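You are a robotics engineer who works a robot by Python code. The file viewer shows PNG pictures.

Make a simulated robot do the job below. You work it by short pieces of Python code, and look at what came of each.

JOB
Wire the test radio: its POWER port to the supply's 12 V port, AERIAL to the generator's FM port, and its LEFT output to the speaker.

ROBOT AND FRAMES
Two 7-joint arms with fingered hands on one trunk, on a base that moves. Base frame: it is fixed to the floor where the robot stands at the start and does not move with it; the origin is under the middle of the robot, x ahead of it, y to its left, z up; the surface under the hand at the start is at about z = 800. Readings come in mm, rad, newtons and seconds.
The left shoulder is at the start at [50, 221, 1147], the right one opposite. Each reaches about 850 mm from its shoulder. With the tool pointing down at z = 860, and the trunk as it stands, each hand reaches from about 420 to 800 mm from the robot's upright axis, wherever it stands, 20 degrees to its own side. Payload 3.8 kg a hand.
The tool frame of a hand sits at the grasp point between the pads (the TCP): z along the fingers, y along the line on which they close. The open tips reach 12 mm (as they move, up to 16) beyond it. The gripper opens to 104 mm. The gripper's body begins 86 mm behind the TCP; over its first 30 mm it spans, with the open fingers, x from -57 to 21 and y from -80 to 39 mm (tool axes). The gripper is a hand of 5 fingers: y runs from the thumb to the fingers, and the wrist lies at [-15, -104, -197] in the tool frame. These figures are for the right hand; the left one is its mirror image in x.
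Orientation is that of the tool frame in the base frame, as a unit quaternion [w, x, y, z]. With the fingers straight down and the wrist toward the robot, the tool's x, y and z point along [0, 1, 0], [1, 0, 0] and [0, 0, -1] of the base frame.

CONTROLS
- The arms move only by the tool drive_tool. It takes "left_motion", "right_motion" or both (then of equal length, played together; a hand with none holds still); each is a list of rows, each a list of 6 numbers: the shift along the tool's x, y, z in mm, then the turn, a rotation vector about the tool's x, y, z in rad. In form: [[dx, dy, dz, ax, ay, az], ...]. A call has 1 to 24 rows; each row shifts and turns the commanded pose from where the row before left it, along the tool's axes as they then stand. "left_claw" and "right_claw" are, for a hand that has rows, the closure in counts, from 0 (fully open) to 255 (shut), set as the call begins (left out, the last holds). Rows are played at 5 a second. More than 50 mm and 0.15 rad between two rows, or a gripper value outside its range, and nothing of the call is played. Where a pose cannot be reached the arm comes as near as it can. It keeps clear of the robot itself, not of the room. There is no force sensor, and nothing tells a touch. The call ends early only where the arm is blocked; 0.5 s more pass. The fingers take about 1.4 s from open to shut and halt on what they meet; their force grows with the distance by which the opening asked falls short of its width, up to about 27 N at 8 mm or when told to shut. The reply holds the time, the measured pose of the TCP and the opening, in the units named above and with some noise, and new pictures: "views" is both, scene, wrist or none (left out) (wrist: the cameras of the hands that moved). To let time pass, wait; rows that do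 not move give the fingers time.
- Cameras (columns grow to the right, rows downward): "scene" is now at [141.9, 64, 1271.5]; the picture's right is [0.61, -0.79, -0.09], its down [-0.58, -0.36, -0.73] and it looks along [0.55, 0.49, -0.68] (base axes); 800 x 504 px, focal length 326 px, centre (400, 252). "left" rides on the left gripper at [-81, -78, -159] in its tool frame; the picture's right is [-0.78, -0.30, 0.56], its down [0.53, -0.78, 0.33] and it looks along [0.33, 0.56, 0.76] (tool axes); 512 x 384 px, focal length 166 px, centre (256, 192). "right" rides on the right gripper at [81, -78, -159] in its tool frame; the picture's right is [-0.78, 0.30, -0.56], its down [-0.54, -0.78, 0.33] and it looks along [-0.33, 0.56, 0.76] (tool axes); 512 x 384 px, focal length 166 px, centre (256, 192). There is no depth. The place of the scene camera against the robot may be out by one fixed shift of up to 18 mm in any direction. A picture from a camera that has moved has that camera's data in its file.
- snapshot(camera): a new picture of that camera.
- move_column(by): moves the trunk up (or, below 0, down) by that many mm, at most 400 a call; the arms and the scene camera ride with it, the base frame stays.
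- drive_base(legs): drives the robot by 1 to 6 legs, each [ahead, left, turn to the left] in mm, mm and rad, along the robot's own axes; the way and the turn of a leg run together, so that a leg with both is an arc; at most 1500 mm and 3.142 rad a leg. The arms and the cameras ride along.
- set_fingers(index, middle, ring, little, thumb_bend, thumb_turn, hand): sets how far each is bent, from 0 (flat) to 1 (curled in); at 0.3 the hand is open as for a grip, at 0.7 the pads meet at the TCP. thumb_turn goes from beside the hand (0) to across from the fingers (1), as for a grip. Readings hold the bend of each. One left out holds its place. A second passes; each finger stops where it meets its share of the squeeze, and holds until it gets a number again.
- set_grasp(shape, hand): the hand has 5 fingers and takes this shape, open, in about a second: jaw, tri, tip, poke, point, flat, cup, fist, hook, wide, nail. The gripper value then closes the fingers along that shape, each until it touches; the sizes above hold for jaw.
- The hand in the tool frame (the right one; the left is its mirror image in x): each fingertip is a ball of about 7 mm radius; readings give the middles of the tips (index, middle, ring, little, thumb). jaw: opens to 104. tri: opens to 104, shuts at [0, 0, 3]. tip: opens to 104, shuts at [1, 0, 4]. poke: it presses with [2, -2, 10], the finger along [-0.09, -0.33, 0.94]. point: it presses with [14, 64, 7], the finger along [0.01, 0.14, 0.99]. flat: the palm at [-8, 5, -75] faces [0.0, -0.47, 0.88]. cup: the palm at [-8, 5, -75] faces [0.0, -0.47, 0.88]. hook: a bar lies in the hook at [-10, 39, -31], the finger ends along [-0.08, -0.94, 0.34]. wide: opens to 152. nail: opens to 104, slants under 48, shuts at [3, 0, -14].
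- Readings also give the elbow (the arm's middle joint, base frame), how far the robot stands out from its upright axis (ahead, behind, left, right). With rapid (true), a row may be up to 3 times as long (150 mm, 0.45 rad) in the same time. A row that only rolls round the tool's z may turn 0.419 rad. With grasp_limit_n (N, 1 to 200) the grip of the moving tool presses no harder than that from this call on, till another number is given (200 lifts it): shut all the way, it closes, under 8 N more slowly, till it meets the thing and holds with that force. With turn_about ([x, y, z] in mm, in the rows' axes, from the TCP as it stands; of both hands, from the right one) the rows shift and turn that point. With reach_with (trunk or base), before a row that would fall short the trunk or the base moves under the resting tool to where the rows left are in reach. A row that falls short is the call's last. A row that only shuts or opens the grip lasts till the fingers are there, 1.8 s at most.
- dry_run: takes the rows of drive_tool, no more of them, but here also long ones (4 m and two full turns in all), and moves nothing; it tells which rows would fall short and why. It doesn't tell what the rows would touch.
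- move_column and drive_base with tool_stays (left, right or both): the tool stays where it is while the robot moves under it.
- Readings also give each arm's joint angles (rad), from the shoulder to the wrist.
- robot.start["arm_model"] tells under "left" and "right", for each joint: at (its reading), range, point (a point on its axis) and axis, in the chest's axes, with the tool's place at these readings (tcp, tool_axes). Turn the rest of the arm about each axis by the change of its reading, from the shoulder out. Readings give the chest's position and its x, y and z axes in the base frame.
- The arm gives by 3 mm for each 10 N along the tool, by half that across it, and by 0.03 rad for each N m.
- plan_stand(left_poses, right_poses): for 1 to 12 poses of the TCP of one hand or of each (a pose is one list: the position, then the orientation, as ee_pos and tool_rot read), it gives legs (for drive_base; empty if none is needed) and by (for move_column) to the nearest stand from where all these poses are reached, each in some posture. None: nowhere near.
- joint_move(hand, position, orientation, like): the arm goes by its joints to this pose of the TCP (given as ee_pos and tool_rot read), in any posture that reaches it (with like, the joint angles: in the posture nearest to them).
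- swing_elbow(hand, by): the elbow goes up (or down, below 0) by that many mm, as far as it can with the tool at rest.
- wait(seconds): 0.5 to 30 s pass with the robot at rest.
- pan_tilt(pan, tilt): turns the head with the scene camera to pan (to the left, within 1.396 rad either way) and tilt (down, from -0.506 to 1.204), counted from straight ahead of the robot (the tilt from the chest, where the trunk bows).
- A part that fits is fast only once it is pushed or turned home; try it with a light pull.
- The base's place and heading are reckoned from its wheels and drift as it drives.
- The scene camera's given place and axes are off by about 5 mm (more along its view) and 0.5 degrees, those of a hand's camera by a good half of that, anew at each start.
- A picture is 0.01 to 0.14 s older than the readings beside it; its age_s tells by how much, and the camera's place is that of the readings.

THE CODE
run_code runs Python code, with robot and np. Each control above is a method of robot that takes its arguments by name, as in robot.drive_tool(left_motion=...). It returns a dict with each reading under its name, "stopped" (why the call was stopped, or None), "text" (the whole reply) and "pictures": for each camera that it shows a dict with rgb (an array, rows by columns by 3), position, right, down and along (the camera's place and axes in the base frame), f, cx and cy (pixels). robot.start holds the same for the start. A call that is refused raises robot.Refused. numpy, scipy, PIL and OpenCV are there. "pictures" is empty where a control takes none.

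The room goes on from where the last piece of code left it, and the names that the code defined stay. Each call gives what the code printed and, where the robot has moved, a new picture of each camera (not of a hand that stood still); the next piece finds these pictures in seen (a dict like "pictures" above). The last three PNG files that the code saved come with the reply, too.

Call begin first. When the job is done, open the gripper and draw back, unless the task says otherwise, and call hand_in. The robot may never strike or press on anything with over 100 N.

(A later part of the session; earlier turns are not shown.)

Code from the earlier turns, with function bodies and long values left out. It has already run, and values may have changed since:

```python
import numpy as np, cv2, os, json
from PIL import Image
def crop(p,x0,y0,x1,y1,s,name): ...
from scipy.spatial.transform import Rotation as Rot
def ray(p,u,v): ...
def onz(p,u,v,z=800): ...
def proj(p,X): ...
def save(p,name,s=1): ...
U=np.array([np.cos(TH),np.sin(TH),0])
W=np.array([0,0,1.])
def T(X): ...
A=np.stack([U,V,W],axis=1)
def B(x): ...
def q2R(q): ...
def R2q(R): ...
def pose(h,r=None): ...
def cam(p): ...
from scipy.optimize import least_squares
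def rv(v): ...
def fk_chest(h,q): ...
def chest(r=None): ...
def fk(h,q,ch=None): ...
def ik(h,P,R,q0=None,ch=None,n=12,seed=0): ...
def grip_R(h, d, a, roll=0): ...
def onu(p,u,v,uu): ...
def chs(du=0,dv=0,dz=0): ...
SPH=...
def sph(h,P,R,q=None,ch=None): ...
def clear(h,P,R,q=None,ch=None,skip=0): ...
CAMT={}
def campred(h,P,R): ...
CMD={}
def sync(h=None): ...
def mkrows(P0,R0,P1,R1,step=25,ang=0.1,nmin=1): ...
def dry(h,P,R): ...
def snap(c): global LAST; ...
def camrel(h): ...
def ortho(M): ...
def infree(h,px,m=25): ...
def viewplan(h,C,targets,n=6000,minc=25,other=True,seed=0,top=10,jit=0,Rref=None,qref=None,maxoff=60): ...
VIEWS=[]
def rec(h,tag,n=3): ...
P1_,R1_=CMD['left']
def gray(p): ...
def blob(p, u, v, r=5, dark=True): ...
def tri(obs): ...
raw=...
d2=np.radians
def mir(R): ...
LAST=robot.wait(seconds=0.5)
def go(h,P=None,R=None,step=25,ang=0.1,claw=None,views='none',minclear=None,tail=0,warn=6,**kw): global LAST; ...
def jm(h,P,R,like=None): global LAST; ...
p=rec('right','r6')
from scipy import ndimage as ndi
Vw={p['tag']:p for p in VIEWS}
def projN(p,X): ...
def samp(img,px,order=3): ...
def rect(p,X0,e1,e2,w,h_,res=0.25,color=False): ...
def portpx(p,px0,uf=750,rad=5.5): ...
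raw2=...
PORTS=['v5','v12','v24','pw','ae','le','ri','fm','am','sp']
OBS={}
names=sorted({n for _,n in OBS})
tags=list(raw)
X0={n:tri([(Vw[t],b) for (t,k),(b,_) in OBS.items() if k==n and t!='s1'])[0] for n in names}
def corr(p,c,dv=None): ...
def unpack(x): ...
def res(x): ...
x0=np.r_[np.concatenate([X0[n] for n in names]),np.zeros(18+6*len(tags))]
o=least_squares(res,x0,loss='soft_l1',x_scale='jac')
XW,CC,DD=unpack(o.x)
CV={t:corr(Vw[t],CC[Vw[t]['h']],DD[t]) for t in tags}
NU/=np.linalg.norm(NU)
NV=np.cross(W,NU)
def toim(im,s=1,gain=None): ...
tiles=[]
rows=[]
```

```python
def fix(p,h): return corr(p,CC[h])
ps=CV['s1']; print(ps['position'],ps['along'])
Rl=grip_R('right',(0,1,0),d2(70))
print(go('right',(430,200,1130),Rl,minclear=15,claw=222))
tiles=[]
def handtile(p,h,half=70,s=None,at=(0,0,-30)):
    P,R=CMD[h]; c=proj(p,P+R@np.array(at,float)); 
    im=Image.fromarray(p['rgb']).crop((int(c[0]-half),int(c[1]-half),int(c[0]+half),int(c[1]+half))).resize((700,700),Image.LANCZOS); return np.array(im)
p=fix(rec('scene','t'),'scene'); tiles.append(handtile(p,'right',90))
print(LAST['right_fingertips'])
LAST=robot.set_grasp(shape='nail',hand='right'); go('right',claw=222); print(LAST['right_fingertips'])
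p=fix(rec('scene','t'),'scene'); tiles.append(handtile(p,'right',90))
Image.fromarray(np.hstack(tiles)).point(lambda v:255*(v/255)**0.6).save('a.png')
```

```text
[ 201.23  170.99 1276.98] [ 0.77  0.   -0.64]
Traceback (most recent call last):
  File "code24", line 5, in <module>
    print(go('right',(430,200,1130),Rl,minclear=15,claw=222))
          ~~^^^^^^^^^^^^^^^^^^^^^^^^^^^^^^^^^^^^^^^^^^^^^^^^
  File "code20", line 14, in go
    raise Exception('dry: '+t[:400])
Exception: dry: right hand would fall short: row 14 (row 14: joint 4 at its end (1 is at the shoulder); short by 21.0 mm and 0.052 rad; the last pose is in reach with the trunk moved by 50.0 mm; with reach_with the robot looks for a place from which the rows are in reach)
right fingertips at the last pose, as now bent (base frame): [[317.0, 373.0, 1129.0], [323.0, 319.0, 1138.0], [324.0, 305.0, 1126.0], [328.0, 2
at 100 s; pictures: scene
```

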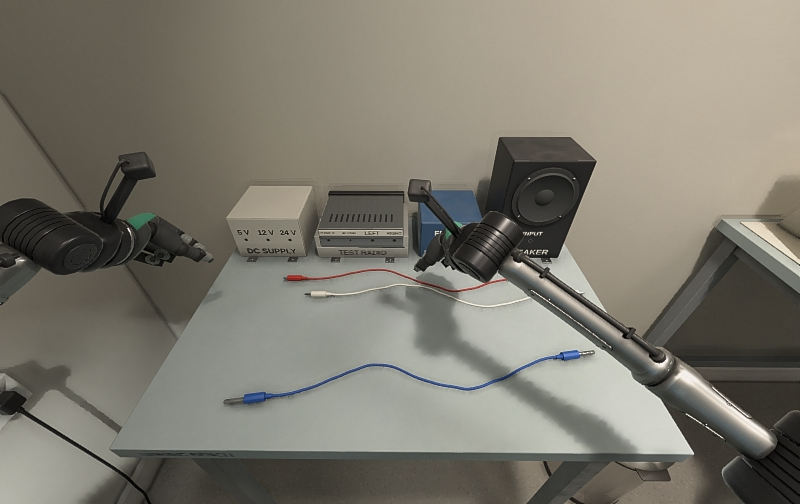

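```python
Rp=grip_R('right',(0,1,0),d2(35))
print(go('right',(600,330,930),Rp,minclear=15,claw=222))
res_,n=viewplan('left',(590,450,960),[(600,330,930),(600,290,980)],n=20000,jit=15,top=8)
print(n)
for a_,P,R,q,m in res_: print(round(a_,2),P,R[:,2],q,round(m,2),clear('left',P,R,q))
```

```text
(array([ 1.85,  0.66, -1.  ]), array([-0.23,  0.25, -0.08]))
229
1.59 [515.43 275.83 893.43] [ 0.05 -1.    0.04] [ 0.45  0.76 -0.4   1.81  1.67 -1.25  2.01] 0.7 (28.6, 'table', 2)
1.6 [494.26 301.98 900.36] [-0.11 -0.99  0.03] [ 0.56  0.86 -0.48  1.73  1.85 -1.39  1.87] 0.62 (35.7, 'table', 2)
1.62 [478.93 328.06 895.49] [-0.23 -0.97 -0.  ] [ 0.67  0.92 -0.6   1.65  1.94 -1.51  1.81] 0.49 (32.4, 'table', 2)
1.67 [458.71 319.24 907.73] [-0.3  -0.94  0.16] [ 0.49  0.87 -0.43  1.68  2.01 -1.49  1.58] 0.52 (33.5, 'table', 11)
1.67 [524.25 282.34 921.03] [-0.02 -0.98  0.22] [ 0.43  0.68 -0.3   1.72  1.79 -1.3   1.78] 0.7 (41.5, 'table', 11)
1.67 [745.57 344.25 960.64] [ 0.41 -0.86 -0.31] [ 1.12  0.47 -0.89  0.6  -0.09  1.09  1.35] 0.57 (28.2, 'sup', 12)
1.67 [522.48 269.69 913.7 ] [ 0.08 -0.99  0.14] [ 0.43  0.71 -0.34  1.8   1.71 -1.24  2.01] 0.71 (42.5, 'table', 11)
1.68 [508.89 291.48 892.15] [ 0.14 -0.99 -0.04] [ 0.48  0.83 -0.42  1.84  1.69 -1.31  2.25] 0.68 (30.9, 'table', 2)
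at 102 s; pictures: scene, right
```

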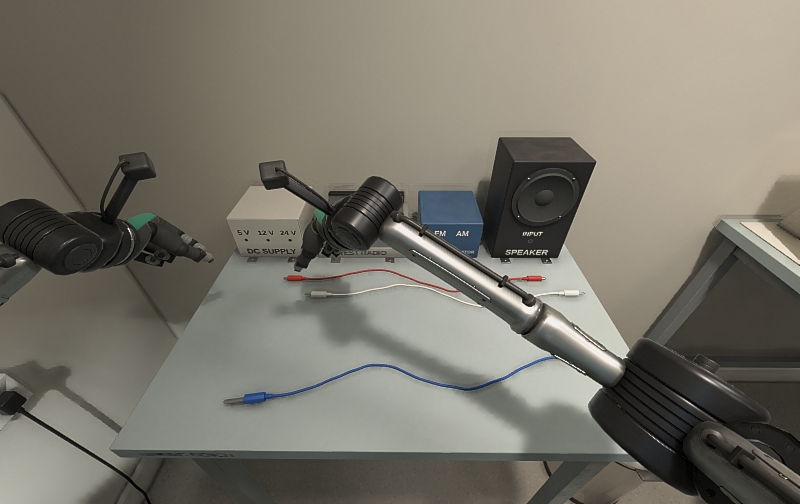

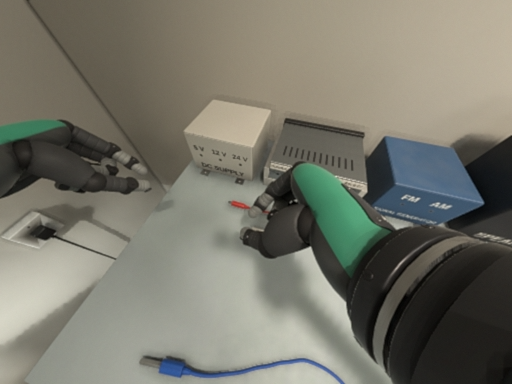

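```python
BOX={'table':((358,-222,770),(945,540,803)),'sup':((754,380,800),(892,530,908)),'rad':((751,152,800),(912,356,886)),'gen':((749,-2,800),(875,129,903)),'spk':((745,-180,800),(865,-32,1033)),'wall':((930,-2000,0),(1200,2000,3000)),'lwall':((-2000,960,0),(2000,1300,3000))}
def other(h): return 'left' if h=='right' else 'right'
def handgap(S1,S2): return (np.linalg.norm(S1[0][:,None]-S2[0][None],axis=2)-S1[1][:,None]-S2[1][None]).min()
def losfree(C,t,S,skipn=1):
    d=np.array(t)-C; L=np.linalg.norm(d); d/=L; c,r_=S; c=c[skipn:]; r_=r_[skipn:]
    s=np.clip((c-C)@d,0,L); return (np.linalg.norm(c-C-s[:,None]*d,axis=1)-r_).min()
def obsplan(h,targets,cost,OS,dist=(100,230),n=60000,minc=22,gap=20,top=14,seed=0,Rref=None,qref=None,ch=None,maxrot=1.6,wrot=15):
    rs=np.random.RandomState(seed); Rref=CMD[h][1] if Rref is None else Rref; c,M=CAMT[h]; T0=np.array(targets[0],float); out=[]
    w=rs.normal(size=(n,3)); w*=(maxrot*rs.rand(n)**(1/2)/np.linalg.norm(w,axis=1))[:,None]
    Rs=Rref@Rot.from_rotvec(w).as_matrix()
    px=np.stack([rs.uniform(40,472,n),rs.uniform(40,344,n)],1); cc=px[:,0] if h=='left' else 512-px[:,0]
    ok=(cc>305)|(px[:,1]<130)
    dc=np.c_[(px-[256,192])/166,np.ones(n)]; dc/=np.linalg.norm(dc,axis=1)[:,None]
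    dw=np.einsum('nij,nj->ni',Rs@M,dc); D=rs.uniform(*dist,n); Cs=T0-dw*D[:,None]; Ps=Cs-Rs@c
    S=SPH.copy()
    if h=='left': S[:,0]*=-1
    Cc=np.einsum('nij,kj->nki',Rs,S[:,:3])+Ps[:,None]
    for lo,hi in BOX.values():
        ok&=(np.linalg.norm(np.maximum(np.maximum(np.array(lo)-Cc,Cc-np.array(hi)),0),axis=2)-S[:,3]).min(1)>=minc
    idx=np.nonzero(ok)[0]; sc=np.array([cost(Cs[i],dw[i],D[i])+wrot*np.linalg.norm(w[i]) for i in idx]); res=[]; tried=0
    for k in np.argsort(sc):
        i=idx[k]; P,R=Ps[i],Rs[i]; p=campred(h,P,R)
        if not all((np.array(t)-Cs[i])@p['along']>20 and infree(h,proj(p,t)) for t in targets): continue
        if any(handgap((Cc[i],S[:,3]),O)<gap for O in OS): continue
        if losfree(Cs[i],T0,OS[0])<3: continue
        tried+=1
        o=ik(h,P,R,q0=np.array(LAST[h+'_joint angles'] if qref is None else qref),ch=ch)[0]
        if o[0]<1 and o[1]>0.15 and clear(h,P,R,o[2],ch)[0]>=minc and all(handgap(sph(h,P,R,o[2],ch),O)>=gap for O in OS):
            res.append((sc[k],P,R,o[2],Cs[i],px[i],np.linalg.norm(w[i])))
        if len(res)>=4 or tried>top*5: break
    for r_ in res: print('cost %.0f'%r_[0],'P',r_[1].round(),'z',r_[2][:,2],'cam',r_[4].round(),'px',r_[5].round(),'rot %.2f'%r_[6],r_[3])
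    return res
def cur(h): return sph(h,*CMD[h],LAST[h+'_joint angles'])
def pathgap(h,P,R):
    _,path=mkrows(*CMD[h],np.array(P,float),R,15,0.08); O=cur(other(h))
    return min(handgap(sph(h,a,b),O) for a,b in path),min(clear(h,a,b)[0] for a,b in path)
print(go('right',(600,330,1000),Rp,minclear=15))
xr=Rp[:,0]
res_=obsplan('left',[(600,330,1000),(600,300,1040)],lambda C,d,D: D*0.5+100*np.arccos(-d@xr),[cur('right')],dist=(80,200))
print(pathgap('left',res_[0][1],res_[0][2]))
```

```text
(array([-0.21,  2.4 ,  0.6 ]), array([-0.22,  0.3 , -0.23]))
cost 60 P [678. 267. 924.] z [-0.09 -0.91 -0.4 ] cam [ 598.  396. 1046.] px [326. 268.] rot 1.15 [ 0.74  0.29 -0.19  1.22  1.54 -1.03 -0.02]
cost 68 P [622. 285. 891.] z [ 0.18 -0.93 -0.31] cam [ 588.  398. 1047.] px [313. 251.] rot 0.83 [ 0.5   0.58 -0.37  1.79  0.97 -1.    1.59]
cost 70 P [718. 255. 987.] z [ 0.06 -0.9  -0.42] cam [ 595.  394. 1048.] px [370. 313.] rot 1.51 [ 0.94  0.14 -0.04  0.94  1.71 -1.14 -0.79]
cost 71 P [625. 290. 890.] z [-0.25 -0.85 -0.46] cam [ 608.  393. 1055.] px [318. 241.] rot 0.98 [ 0.72  0.52 -0.38  1.43  1.41 -1.16  0.62]
(np.float64(30.741515503998464), 25.1)
at 103 s; pictures: scene, right
```

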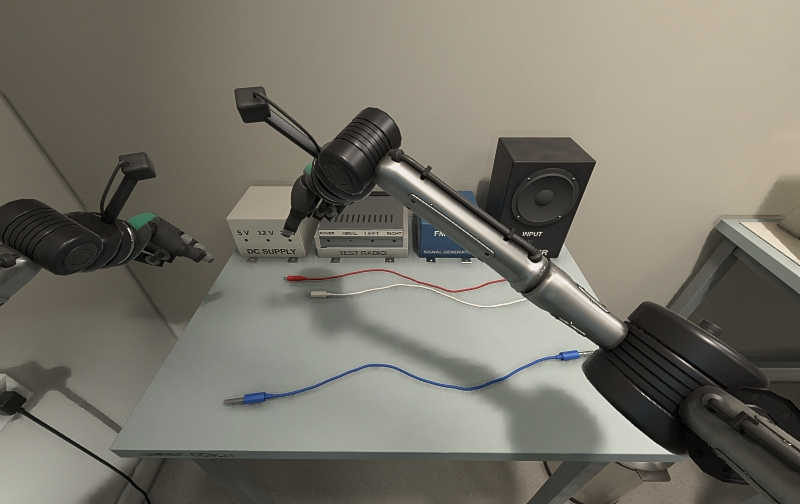

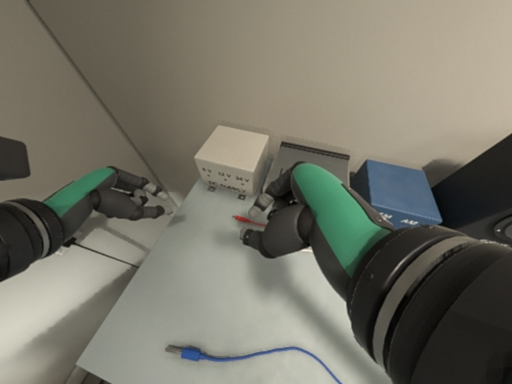

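```python
_,P,R,q,C,_,_=res_[1]
print(pathgap('left',P+[0,15,0],R))
print(go('left',P+[0,15,0],R,minclear=15,step=15))
def toolview(p,h,plane='yz',half=45,res=0.13,at=(0,0,-20)):
    P,R=CMD[h]; X=P+R@np.array(at,float)
    e1,e2={'yz':(R[:,1],R[:,2]),'xz':(R[:,0],R[:,2])}[plane]
    im,a,b=rect(p,X,e1,e2,half,half,res,True); im=toim(255*(np.clip(im,0,255)/255)**0.6)
    for k in range(-40,41,10):
        j=int((k+half)/res); cv2.line(im,(j,0),(j,8),(255,255,0),1); cv2.line(im,(0,j),(8,j),(255,255,0),1); cv2.putText(im,str(k+at[2]),(10,j+4),0,0.4,(255,255,0),1)
    return im
tiles=[]
p=fix(rec('left','t'),'left'); tiles.append(toolview(p,'right')); print(LAST['right_fingertips'],LAST['right_opening'])
LAST=robot.set_grasp(shape='nail',hand='right'); go('right',claw=222); print(LAST['right_fingertips'],LAST['right_opening'])
p=fix(rec('left','t'),'left'); tiles.append(toolview(p,'right'))
Image.fromarray(np.hstack(tiles)).save('a.png')
```

```text
(np.float64(35.21182961916304), 40.0)
(array([-0.72,  0.53, -0.15]), array([ 0.34,  0.1 , -0.35]))
[[0.1, 14.8, 4.1], [-8.4, -3.0, -47.1], [-25.4, -6.9, -55.1], [-35.8, -8.3, -62.2], [-0.4, -14.9, 2.7]] 12.7
[[3.3, 12.6, -14.1], [-8.4, -3.0, -47.1], [-25.4, -6.9, -55.1], [-35.8, -8.3, -62.2], [2.5, -14.7, -15.0]] 13.4
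at 110 s; pictures: scene, left, a.png
```

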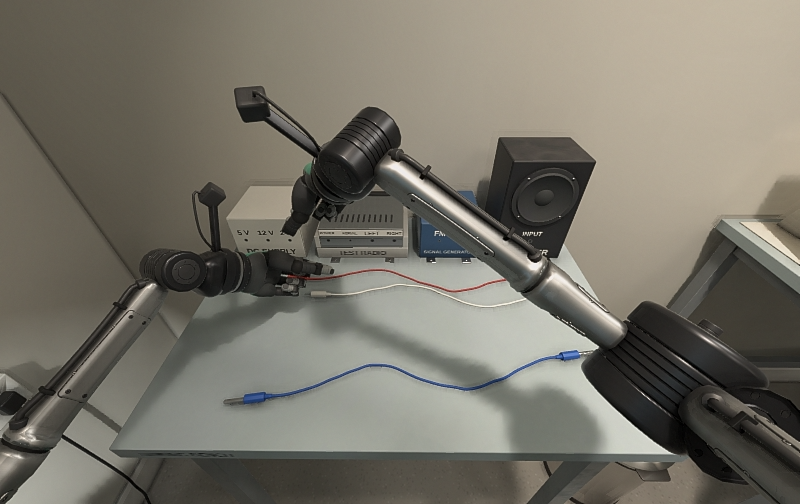

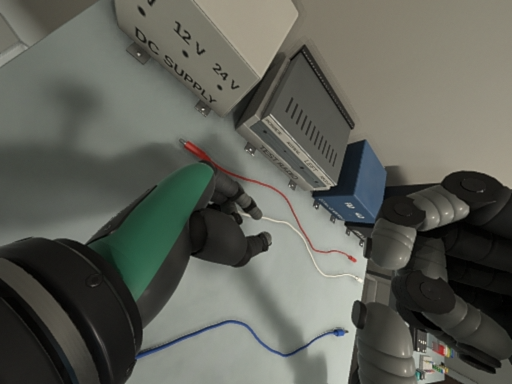

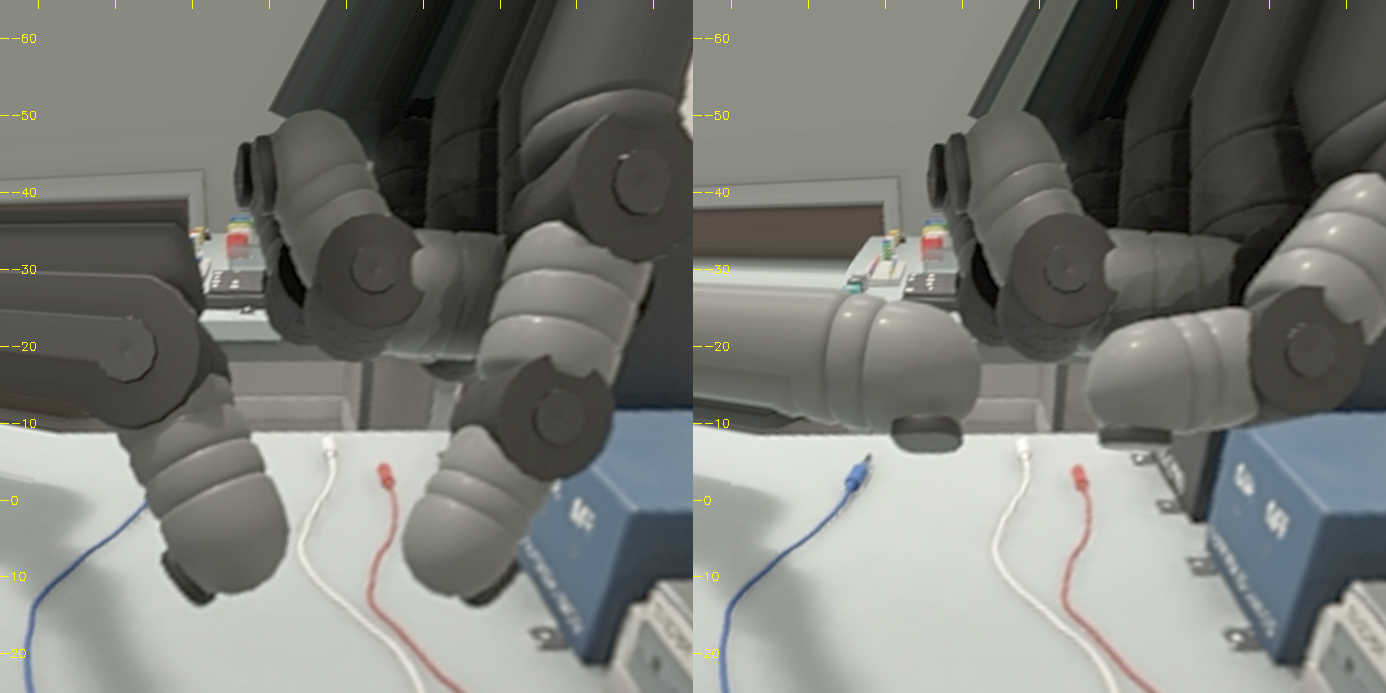

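```python
SPH=np.array([[0,0,4,9],[0,16,4,9],[0,-16,4,9],[2,26,-12,10],[5,38,-42,12],[-12,5,-29,10],[-28,3,-33,10],[-43,0,-38,10],[-12,33,-33,12],[-30,30,-38,12],[-47,25,-45,12],[-15,0,-50,12],[-35,-5,-58,12],[0,-28,-20,12],[3,-38,-52,20],[0,-40,-85,25],[-18,10,-90,42],[-18,-30,-120,45],[-15,-70,-160,50],[-15,-104,-197,60],[85,-84,-168,32],[45,-85,-170,25]],float)
def losfree(C,t,S,skipn=3):
    d=np.array(t)-C; L=np.linalg.norm(d); d/=L; c,r_=S; c=c[skipn:]; r_=r_[skipn:]
    s=np.clip((c-C)@d,0,L); return (np.linalg.norm(c-C-s[:,None]*d,axis=1)-r_).min()
LAST=robot.set_grasp(shape='tip',hand='right'); go('right',claw=190)
print(go('left',CMD['left'][0]+[0,170,20],minclear=15))
Rp=grip_R('right',(0,1,0),d2(30))
G=np.array([638.4,328.5,811.]); Pg=G-Rp@np.array([0,0,3.5])
print(go('right',Pg+[0,0,60],Rp,minclear=15))
OS=[sph('right',Pg+[0,0,dz],Rp,ik('right',Pg+[0,0,dz],Rp,q0=np.array(LAST['right_joint angles']))[0][2]) for dz in (0,40,80)]
want=np.array([0,-0.9,-0.43])
res_=obsplan('left',[G,G+[0,0,60]],lambda C,d,D: D*0.3+100*np.arccos(d@want/np.linalg.norm(want)),OS,dist=(100,260),gap=30)
print([pathgap('left',r_[1],r_[2]) for r_ in res_])
```

```text
(array([ 0.54,  0.4 , -1.35]), array([ 0.21,  0.06, -0.22]))
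(array([-1.52,  0.72, -1.83]), array([-0.01,  0.14,  0.08]))
cost 95 P [508. 354. 918.] z [ 0.01 -0.95  0.31] cam [618. 513. 891.] px [397. 103.] rot 1.58 [ 0.7   0.82 -0.59  1.33  2.27 -1.69  2.04]
cost 101 P [489. 284. 899.] z [ 0.02 -0.97  0.23] cam [593. 448. 892.] px [450.  57.] rot 1.49 [ 0.59  0.79 -0.57  1.57  2.11 -1.47  2.14]
cost 103 P [500. 403. 884.] z [-0.22 -0.98 -0.02] cam [632. 535. 939.] px [389. 140.] rot 1.23 [ 0.91  0.97 -0.85  1.34  2.07 -1.69  1.75]
cost 103 P [515. 377. 893.] z [-0.37 -0.92  0.13] cam [667. 493. 929.] px [355. 103.] rot 1.29 [ 1.05  0.78 -0.97  1.07  2.14 -1.83  1.54]
[(np.float64(68.18014579779708), 46.6), (np.float64(48.37631280999817), 32.9), (np.float64(102.40414348447302), 32.3), (np.float64(79.83692195156166), 30.2)]
at 117 s; pictures: scene, right, left
```

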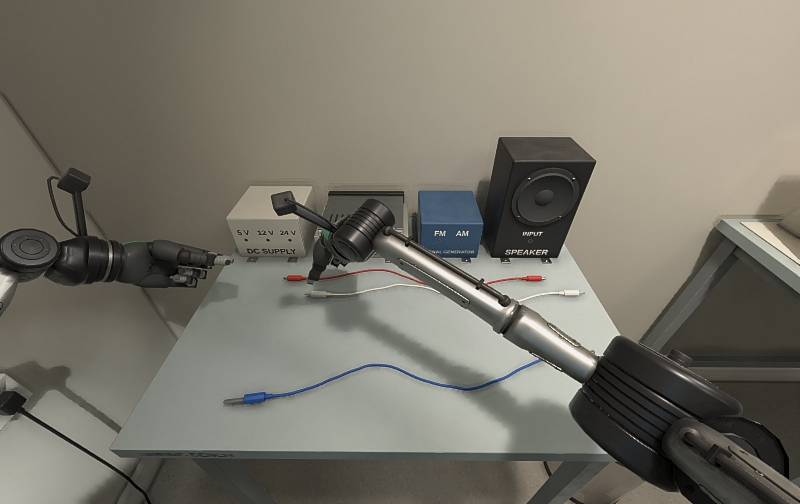

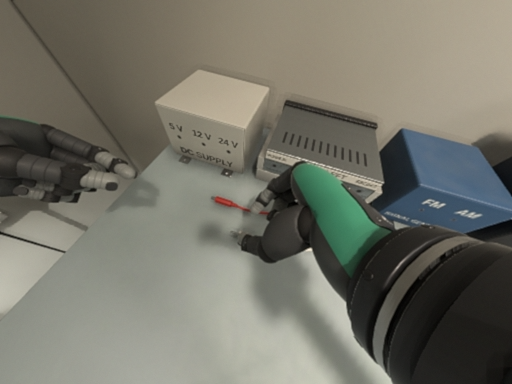

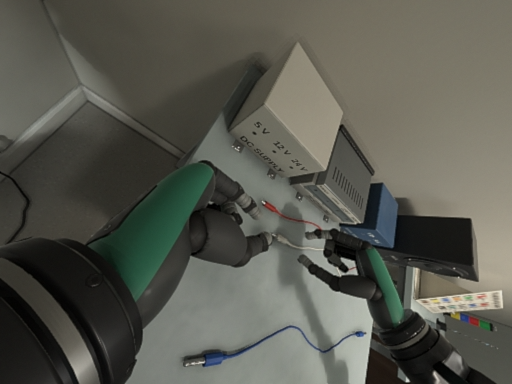

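```python
_,P,R,q,C,_,_=res_[1]; OBS_L=(P,R)
print(go('left',P,R,minclear=15,step=20))
print(go('right',Pg+[0,0,14],Rp,step=10))
def lookat(p,X,half=30,res=0.1,up=W,gam=0.75):
    X=np.array(X,float); d=X-p['position']; d/=np.linalg.norm(d); e1=np.cross(d,up); e1/=np.linalg.norm(e1); e2=np.cross(d,e1)
    hw,hh=(half,half) if np.isscalar(half) else half
    im,a,b=rect(p,X,e1,e2,hw,hh,res,True); im=toim(255*(np.clip(im,0,255)/255)**gam)
    D=np.linalg.norm(X-p['position'])
    v=dict(position=p['position'],right=e1,down=e2,along=d,f=D/res,cx=hw/res+.5,cy=hh/res+.5,rgb=im)
    return v
def mark(v,X,col=(255,255,0),r=0,sz=5):
    u_,v_=proj(v,X); c=(int(round((u_-.5)*8)),int(round((v_-.5)*8)))
    if r>0: cv2.circle(v['rgb'],c,int(8*r*v['f']/np.linalg.norm(np.array(X)-v['position'])),col,1,cv2.LINE_AA,3)
    else: cv2.drawMarker(v['rgb'],(c[0]//8,c[1]//8),col,cv2.MARKER_CROSS,2*sz,1)
def tips(h,r=None):
    P,R=pose(h,r); return np.array((r or LAST)[h+'_fingertips'])@R.T+P
def side(*vs,name='a.png'): 
    H=max(v['rgb'].shape[0] for v in vs)
    Image.fromarray(np.hstack([np.pad(v['rgb'],((0,H-v['rgb'].shape[0]),(0,0),(0,0))) for v in vs])).save(name)
pl=fix(rec('left','t'),'left'); pr=fix(rec('right','t'),'right')
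vs=[lookat(pl,G+[0,0,8],35),lookat(pr,G+[0,0,8],35,up=U*0+np.array([1,0,0]))]
tp=tips('right'); print(tp[[0,4]],LAST['right_opening'])
for v in vs:
    mark(v,tp[0],r=8); mark(v,tp[4],r=8); mark(v,(638.4,344.5,808),(0,255,255)); mark(v,(638.4,358.5,808),(0,255,255)); mark(v,(638.4,316.5,808),(0,255,255))
side(*vs)
```

```text
(array([-1.03, -1.02, -1.35]), array([-0.12,  0.2 , -0.12]))
(array([-0.23,  0.89, -0.63]), array([-0.06,  0.23,  0.1 ]))
[[657.85 329.09 823.87]
 [617.36 329.18 824.35]] 26.0
at 122 s; pictures: scene, right, left, a.png
```

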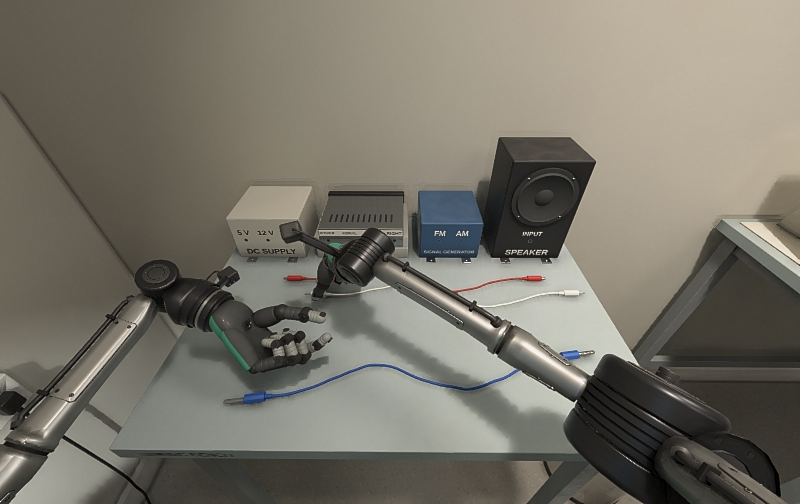

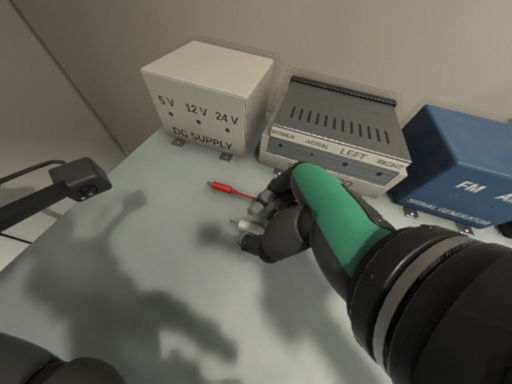

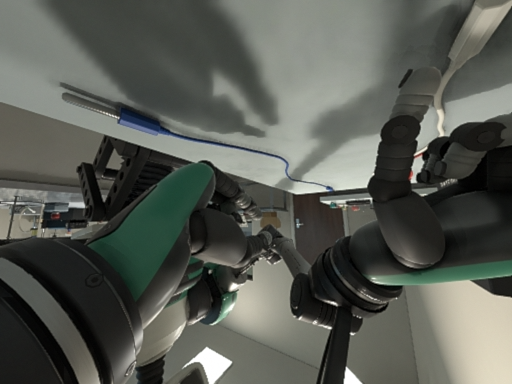

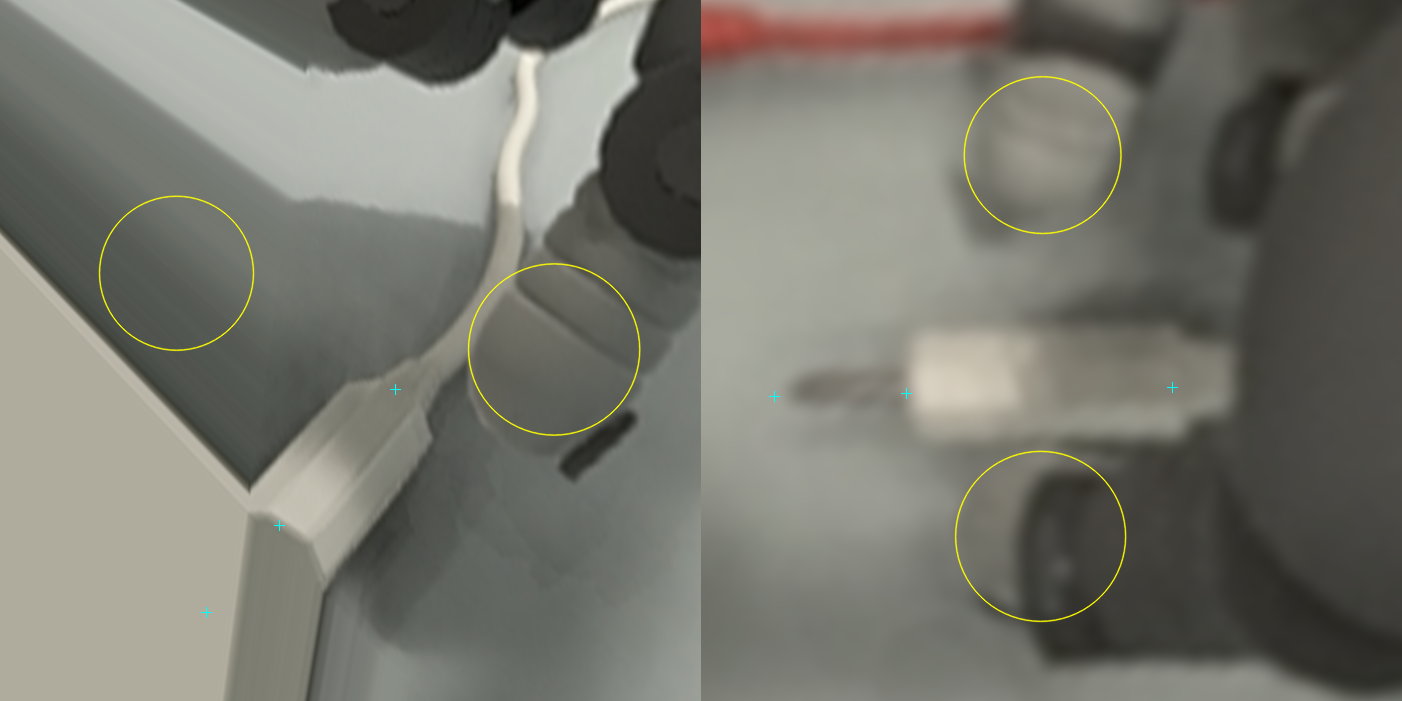

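```python
for h in ('left','right'):
    c,M=CAMT[h]; CAMT[h]=(c+M@CC[h][:3],M@rv(CC[h][3:]))
def aim(h,X,px,dC=(0,0,0)):
    P,R=CMD[h]; p=campred(h,P,R); C=p['position']+np.array(dC,float); d0=ray(p,*px); d1=np.array(X,float)-C; d1/=np.linalg.norm(d1)
    ax=np.cross(d0,d1); Rn=rv(ax/np.linalg.norm(ax)*np.arcsin(np.linalg.norm(ax)))@R
    return C-Rn@CAMT[h][0],Rn
P,R=aim('left',G,(420,90),(10,20,0)); print(P,clear('left',P,R),pathgap('left',P,R))
print(go('left',P,R,minclear=12,step=10))
vs=[]
for dz in (8,4,2,0):
    e=go('right',Pg+[0,0,dz],step=3)
    tp=tips('right'); print(dz,e,tp[[0,4]].ravel(),LAST['right_opening'],LAST['right_bend'])
    pl=fix(rec('left','t',2),'left'); v=lookat(pl,G+[0,0,3],(35,20)); mark(v,tp[0],r=8); mark(v,tp[4],r=8); vs.append(v)
Image.fromarray(np.vstack([np.hstack([v['rgb'] for v in vs[i:i+2]]) for i in (0,2)])).save('a.png')
```

```text
[501.66 301.55 895.32] (31.0, 'table', 16) (np.float64(40.78641704464266), 31.0)
(array([-0.74, -0.21, -0.92]), array([-0.11, -0.07, -0.57]))
8 (array([ 0.56, -0.25, -0.13]), array([-0.06,  0.27, -0.05])) [658.65 327.9  818.35 618.15 328.09 818.87] 26.0 [0.6, 0.93, 0.95, 0.96, 0.6, 1.0]
4 (array([-0.64, -0.46,  0.67]), array([-0.06,  0.27, -0.05])) [657.45 327.68 815.15 616.95 327.88 815.67] 26.0 [0.6, 0.93, 0.95, 0.96, 0.6, 1.0]
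2 (array([-0.46,  1.11, -0.23]), array([-0.06,  0.27, -0.05])) [657.63 329.25 812.25 617.13 329.45 812.77] 26.0 [0.6, 0.93, 0.95, 0.96, 0.6, 1.0]
0 (array([-0.27,  0.8 , -0.33]), array([-0.06,  0.27, -0.05])) [657.81 328.95 810.15 617.32 329.14 810.67] 26.0 [0.6, 0.93, 0.95, 0.96, 0.6, 1.0]
at 126 s; pictures: scene, right, left, a.png
```

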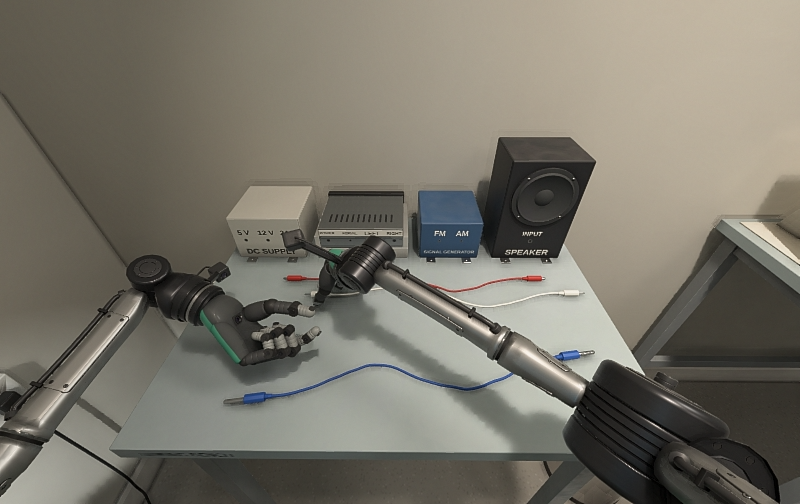

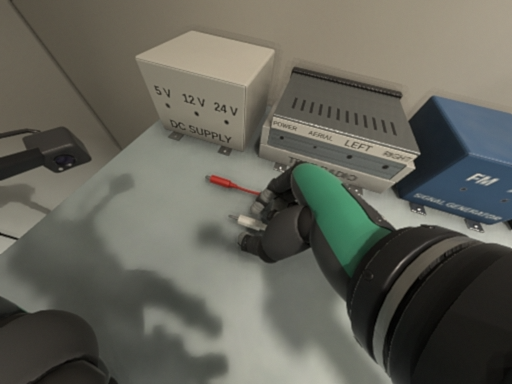

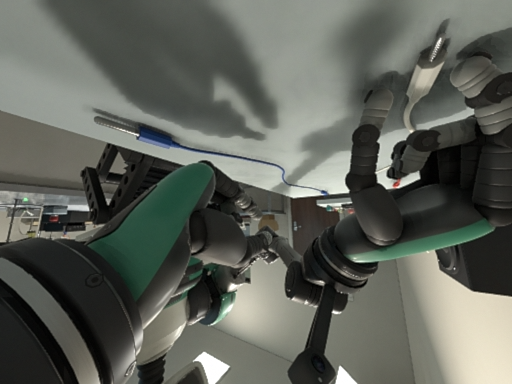

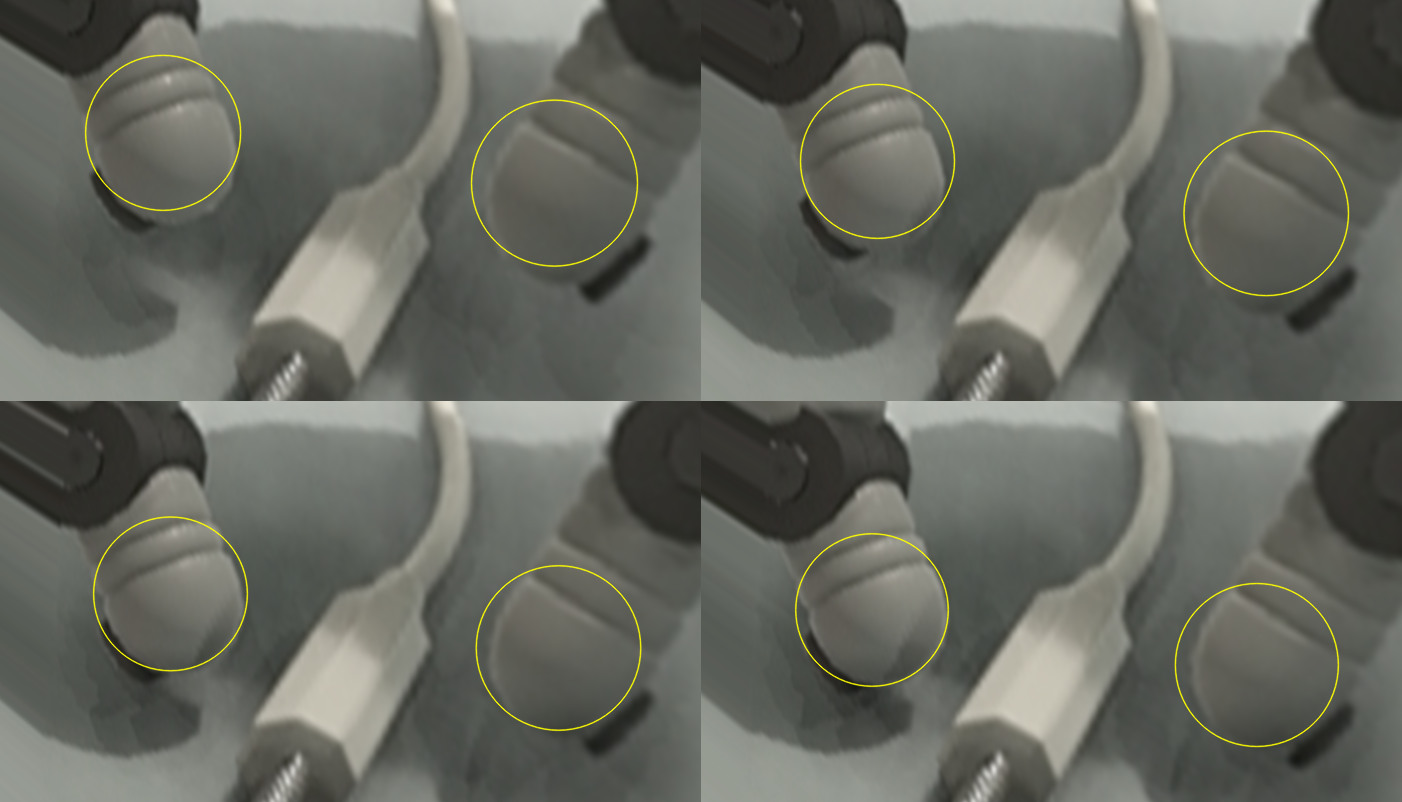

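```python
vs=[]
for dz in (-1.5,-3,-4.5,-6):
    e=go('right',Pg+[0,0,dz],step=3)
    tp=tips('right'); print(dz,e,tp[[0,4]].ravel(),LAST['right_opening'],LAST['right_bend'])
    pl=fix(rec('left','t',2),'left'); v=lookat(pl,G+[0,0,-2],(35,20)); mark(v,tp[0],r=8); mark(v,tp[4],r=8); vs.append(v)
    if LAST['right_opening']!=26.0 or e[0][2]>2.2: break
while len(vs)<4: vs.append(vs[-1])
Image.fromarray(np.vstack([np.hstack([v['rgb'] for v in vs[i:i+2]]) for i in (0,2)])).save('a.png')
```

```text
-1.5 (array([ 0.21,  1.13, -0.13]), array([-0.06,  0.27, -0.05])) [658.3  329.27 808.85 617.8  329.47 809.37] 26.0 [0.6, 0.93, 0.95, 0.96, 0.6, 1.0]
-3 (array([0.39, 1.27, 0.97]), array([ 0.08,  0.06, -0.01])) [658.48 329.44 808.53 617.98 329.6  808.89] 26.0 [0.6, 0.93, 0.95, 0.96, 0.6, 1.0]
-4.5 (array([0.71, 0.78, 2.57]), array([0.21, 0.27, 0.05])) [658.8  328.98 808.56 618.   330.16 810.04] 27.0 [0.6, 0.93, 0.95, 0.96, 0.6, 1.0]
at 127 s; pictures: scene, a.png
```

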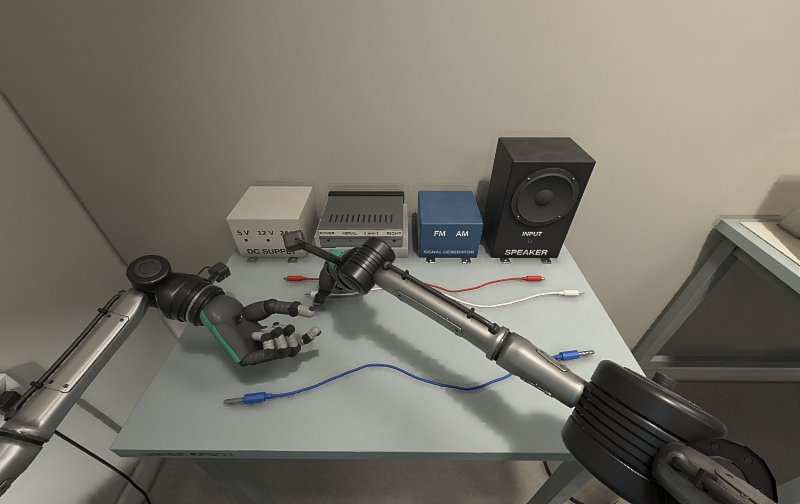

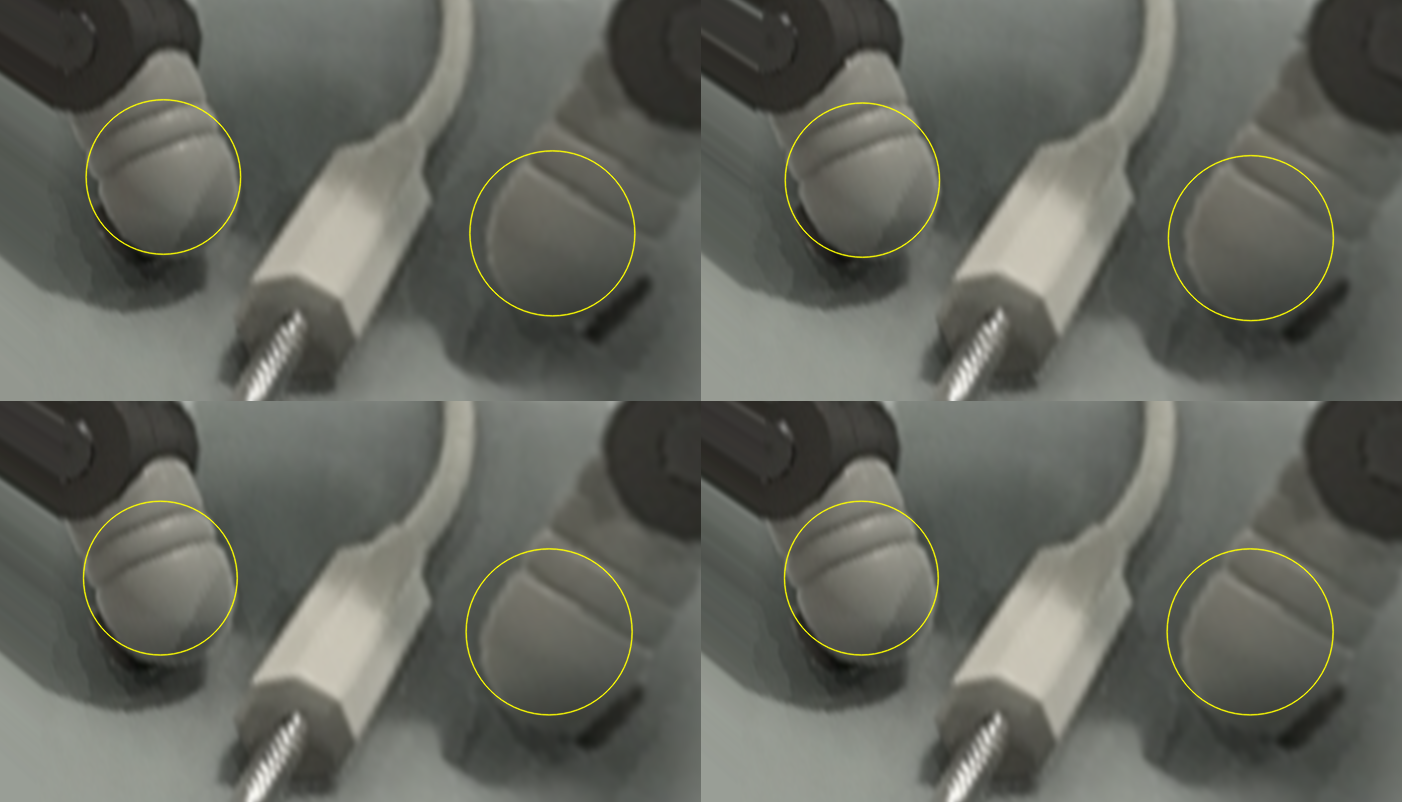

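```python
go('right',Pg+[0.5,0,-1.5],step=3)
vs=[]
def shot(X,half=(35,20),h='left',hh='right'):
    tp=tips(hh); pl=fix(rec(h,'t',2),h); v=lookat(pl,X,half); mark(v,tp[0],r=8); mark(v,tp[4],r=8); return v
e=go('right',claw=255,grasp_limit_n=12); print(e,LAST['right_opening'],LAST['right_fingertips'],LAST['right_bend'])
vs.append(shot(G+[0,0,-2]))
e=go('right',Pg+[0.5,0,15],step=5); print(e,LAST['right_opening'],LAST['right_fingertips'],LAST['right_bend'])
vs.append(shot(G+[0,0,12]))
side(*vs)
print(LAST['text'])
```

```text
(array([0.3 , 0.74, 0.07]), array([ 0.06,  0.08, -0.1 ])) 5.3 [[0.6, 10.2, 3.9], [-8.8, -3.9, -50.7], [-25.0, -6.9, -60.6], [-36.0, -7.2, -65.6], [0.9, -10.9, 2.8]] [0.67, 0.96, 0.98, 0.99, 0.68, 1.0]
(array([-0.79, -0.18, -0.83]), array([ 0.  ,  0.18, -0.08])) 5.1 [[0.6, 10.2, 3.9], [-8.5, -2.6, -57.9], [-24.8, -6.3, -64.3], [-36.0, -6.3, -69.7], [0.4, -11.6, 2.5]] [0.67, 1.0, 1.0, 1.0, 0.68, 1.0]
clock: 130.8
left_ee_pos: [327.0, 484.7, 894.4]
left_tool_rot: [0.006, 0.29, -0.557, 0.778]
left_opening: 13.3
left_shape: tip
left_bend: [0.63, 0.93, 0.95, 0.96, 0.65, 1.0]
left_fingertips: [[-0.2, 14.8, 3.6], [9.1, -3.7, -47.0], [24.9, -6.8, -56.3], [35.4, -7.7, -61.4], [0.6, -16.1, 2.3]]
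left_joint angles: [0.494, 0.578, -0.264, 1.513, 1.859, -1.7, 2.201]
left_elbow: [-51.4, 595.9, 924.4]
right_ee_pos: [440.5, 565.5, 828.2]
right_tool_rot: [-0.219, 0.52, 0.814, 0.138]
right_opening: 5.1
right_shape: tip
right_bend: [0.67, 1.0, 1.0, 1.0, 0.68, 1.0]
right_fingertips: [[0.6, 10.2, 3.9], [-8.5, -2.6, -57.9], [-24.8, -6.3, -64.3], [-36.0, -6.3, -69.7], [0.4, -11.6, 2.5]]
right_joint angles: [1.04, 0.112, -1.087, 1.285, 0.49, -0.942, 1.225]
right_elbow: [312.1, 101.0, 975.2]
right joints allow a turn about the tool's z of: [1.222, -0.698]
trunk travel left (down, up): [-225.0, 231.0]
robot x, y, heading: [-44.9, 185.8, 0.434]
stands out: [642.0, 365.0, 445.0, 358.0]
chest position: [-33.1, 192.6, 1152.9]
chest axes: [[0.8985, 0.4157, -0.1412], [-0.4199, 0.9076, 0.0], [0.1281, 0.0593, 0.99]]
head pan, tilt: [0.002, 0.55]
at 131 s; pictures: scene, right, a.png
```

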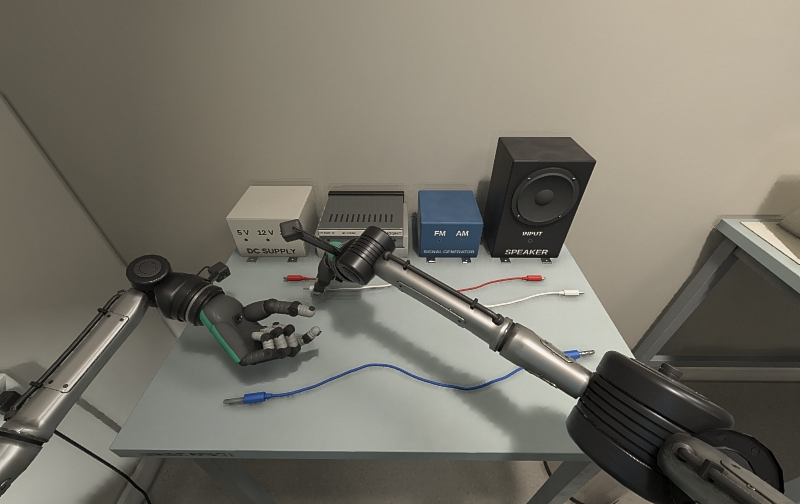

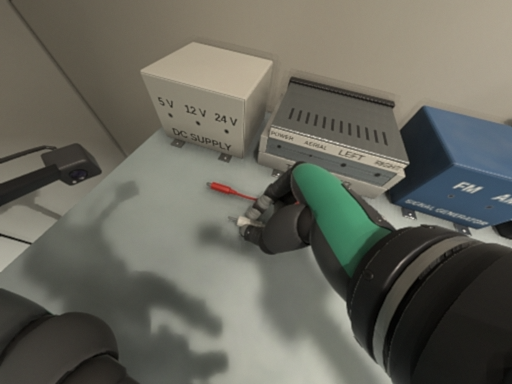

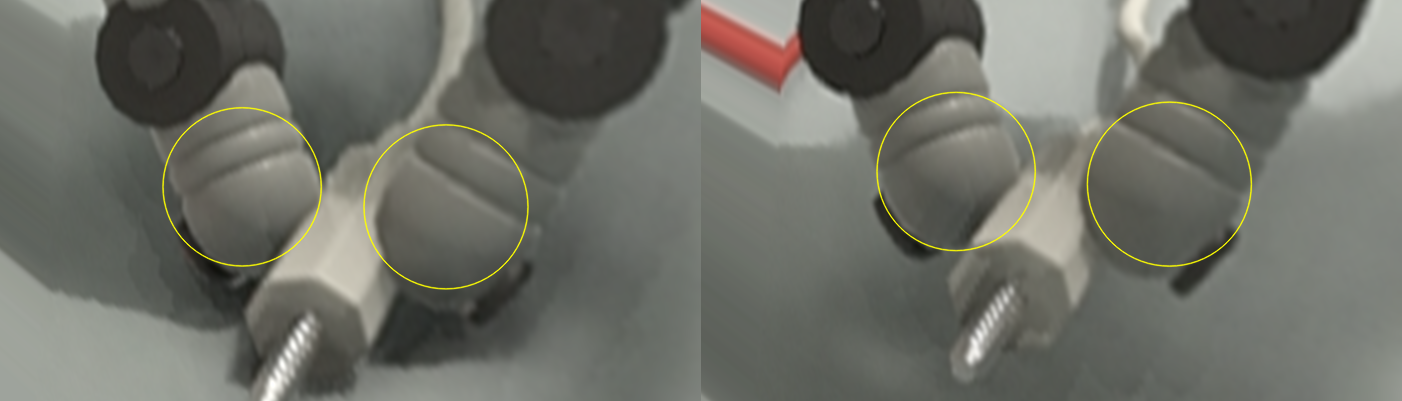

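```python
from scipy.optimize import minimize
PL={'white':dict(L=28,rb=5.7,pin=14,rp=1.75),'red':dict(L=28,rb=5.7,pin=9.3,rp=2.75),'blue':dict(L=28,rb=6.9,pin=29.5,rp=3.17)}
def dirv(yaw,pit): return np.array([np.cos(yaw)*np.cos(pit),np.sin(yaw)*np.cos(pit),np.sin(pit)])
def outline(kind,F,d,C):
    m=PL[kind]; v=F-C; v/=np.linalg.norm(v); n=np.cross(d,v); n/=np.linalg.norm(n); b=np.cross(n,d)  # b points away from camera
    pts=[];nor=[];grp=[]
    for sg in (1,-1):
        for s in np.arange(-m['L']+1,0,1.5): pts.append(F+s*d+sg*m['rb']*n); nor.append(sg*n); grp.append(0)
        s0=max(1.,(m['rb']*(d@v)/max(np.sqrt(1-(d@v)**2),.1)))
        for s in np.arange(s0,m['pin']-m['rp'],1.0): pts.append(F+s*d+sg*m['rp']*n); nor.append(sg*n); grp.append(1)
        for s in np.arange(2,10,1.5):
            if s>-m['rb']*(d@v)/max(np.sqrt(1-(d@v)**2),.1): pts.append(F-(m['L']+s)*d+sg*(3.7-0.12*s)*n); nor.append(sg*n); grp.append(2)
    t=np.cross(v,n); t*=np.sign(t@d)
    for a in np.radians(np.arange(-75,76,25)):
        e=np.cos(a)*t+np.sin(a)*n; pts.append(F+(m['pin']-m['rp'])*d+m['rp']*e); nor.append(e); grp.append(3)
        rr=-np.cos(a)*b+np.sin(a)*n   # near half of front rim
        pts.append(F+m['rb']*rr); nor.append(t); grp.append(4)
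        pts.append(F-m['L']*d+m['rb']*rr); nor.append(t); grp.append(5)
    return np.array(pts),np.array(nor),np.array(grp)
def fingerspheres(h,r=None):
    P,R=pose(h,r); f=np.array((r or LAST)[h+'_fingertips']); sx=1 if h=='right' else -1; S=[]
    for t,e in ((f[0],np.array([2*sx,f[0][1]+12,-14])),(f[4],np.array([0,f[4][1]-13,-21]))):
        for k,rr in ((0,8.3),(.5,8.5),(1,10)): S.append(np.r_[t+(e-t)*k,rr])
    for c in ([3*sx,-32,-38,16],[3*sx,-38,-55,22],[3*sx,28,-28,10],[0,-40,-85,28],[-12*sx,3,-33,10],[-12*sx,20,-33,10]): S.append(np.array(c,float))
    S=np.array(S); return S[:,:3]@R.T+P,S[:,3]
def visible(pts,C,S):
    d=pts-C; L=np.linalg.norm(d,axis=1); d=d/L[:,None]; ok=np.ones(len(pts),bool)
    if S is None: return ok
    for c,r_ in zip(*S):
        s=np.clip(d@(c-C),0,L); ok&=np.linalg.norm(C+s[:,None]*d-c,axis=1)>r_+0.5
    return ok
def prep(p):
    if 'spl' not in p:
        im=p['rgbf'] if 'rgbf' in p else p['rgb'].astype(np.float32)
        p['spl']=[ndi.spline_filter(im[...,c],3) for c in range(3)]
    return p['spl']
def sampc(p,X):
    px=projN(p,X); return np.stack([ndi.map_coordinates(s,[px[...,1]-.5,px[...,0]-.5],order=3,prefilter=False,mode='nearest') for s in prep(p)],-1)
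def plugfit(kind,ps,F0,d0,S=None,span=2.0,aspan=5,starts=12,seed=0,prior=None):
    F0=np.array(F0,float); d0=np.array(d0,float); d0/=np.linalg.norm(d0); rs=np.random.RandomState(seed)
    e1=np.cross(W,d0); e1/=np.linalg.norm(e1); e2=np.cross(d0,e1)
    base=[]
    for p in ps:
        pts,nor,grp=outline(kind,F0,d0,p['position']); ok=visible(pts,p['position'],S); base.append((pts[ok]-F0,nor[ok],grp[ok]))
    wg=np.array([1,1.3,0.7,1.3,1.3,0.7])
    def un(x): 
        Rm=rv((x[3]*e2-x[4]*e1)/20); return F0+x[0]*d0+x[1]*e1+x[2]*e2,Rm
    def cost(x,dl):
        F,Rm=un(x); c=0
        for p,(pts,nor,grp) in zip(ps,base):
            X=pts@Rm.T+F; N=nor@Rm.T; cc=sampc(p,np.stack([X+dl*N,X-dl*N])); df=cc[0]-cc[1]
            lum=df.mean(1); g=np.sqrt(lum**2+6*((df-lum[:,None])**2).mean(1))
            c-=(wg[grp]*g/(g+25)).sum()
        return c+0.02*(x@x)+(prior(F,Rm@d0) if prior else 0)
    best=[]
    for k in range(starts):
        x=np.r_[rs.uniform(-span,span,3),rs.uniform(-1,1,2)*np.radians(aspan)*20]*(k>0)
        o=minimize(cost,x,args=(1.0,),method='Nelder-Mead',options=dict(initial_simplex=np.vstack([x,x+np.eye(5)*0.8]),xatol=0.05,fatol=0.01)); best.append((o.fun,o.x))
    x=min(best,key=lambda b:b[0])[1]
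    o=minimize(cost,x,args=(0.6,),method='Nelder-Mead',options=dict(initial_simplex=np.vstack([x,x+np.eye(5)*0.3]),xatol=0.01,fatol=0.002))
    F,Rm=un(o.x); return F,Rm@d0
def plugview(kind,p,F,d,S=None,half=(35,16),extra=(),s0=None,res=0.1):
    v0=F-p['position']; up=np.cross(d,v0); up/=np.linalg.norm(up)
    if up[2]<0 and abs(up[2])>0.5: up=-up
    s0=(PL[kind]['pin']-34)/2 if s0 is None else s0
    v=lookat(p,F+s0*d,half,up=up,res=res); pts,nor,grp=outline(kind,F,d,p['position']); ok=visible(pts,p['position'],S)
    for X in pts[ok]:
        u_,v_=proj(v,X); cv2.circle(v['rgb'],(int(round(u_-.5)),int(round(v_-.5))),1,(0,255,0),-1)
    for X in extra: mark(v,X,(0,255,255))
    return v
def yp(d): return np.degrees([np.arctan2(d[1],d[0]),np.arcsin(d[2])])
def both(n=2): return fix(rec('left','t',n),'left'),fix(rec('right','t',n),'right')
pl,pr=both(); S=fingerspheres('right')
F,d=plugfit('white',[pl,pr],(638.4,344.5,823.5),(0,1,0.1),S); F,d=plugfit('white',[pl,pr],F,d,S,span=1,aspan=3)
print(F,yp(d)); side(plugview('white',pl,F,d,S),plugview('white',pr,F,d,S))
```

```text
[636.74 343.85 828.07] [102.73  23.47]
at 131 s; pictures: a.png
```

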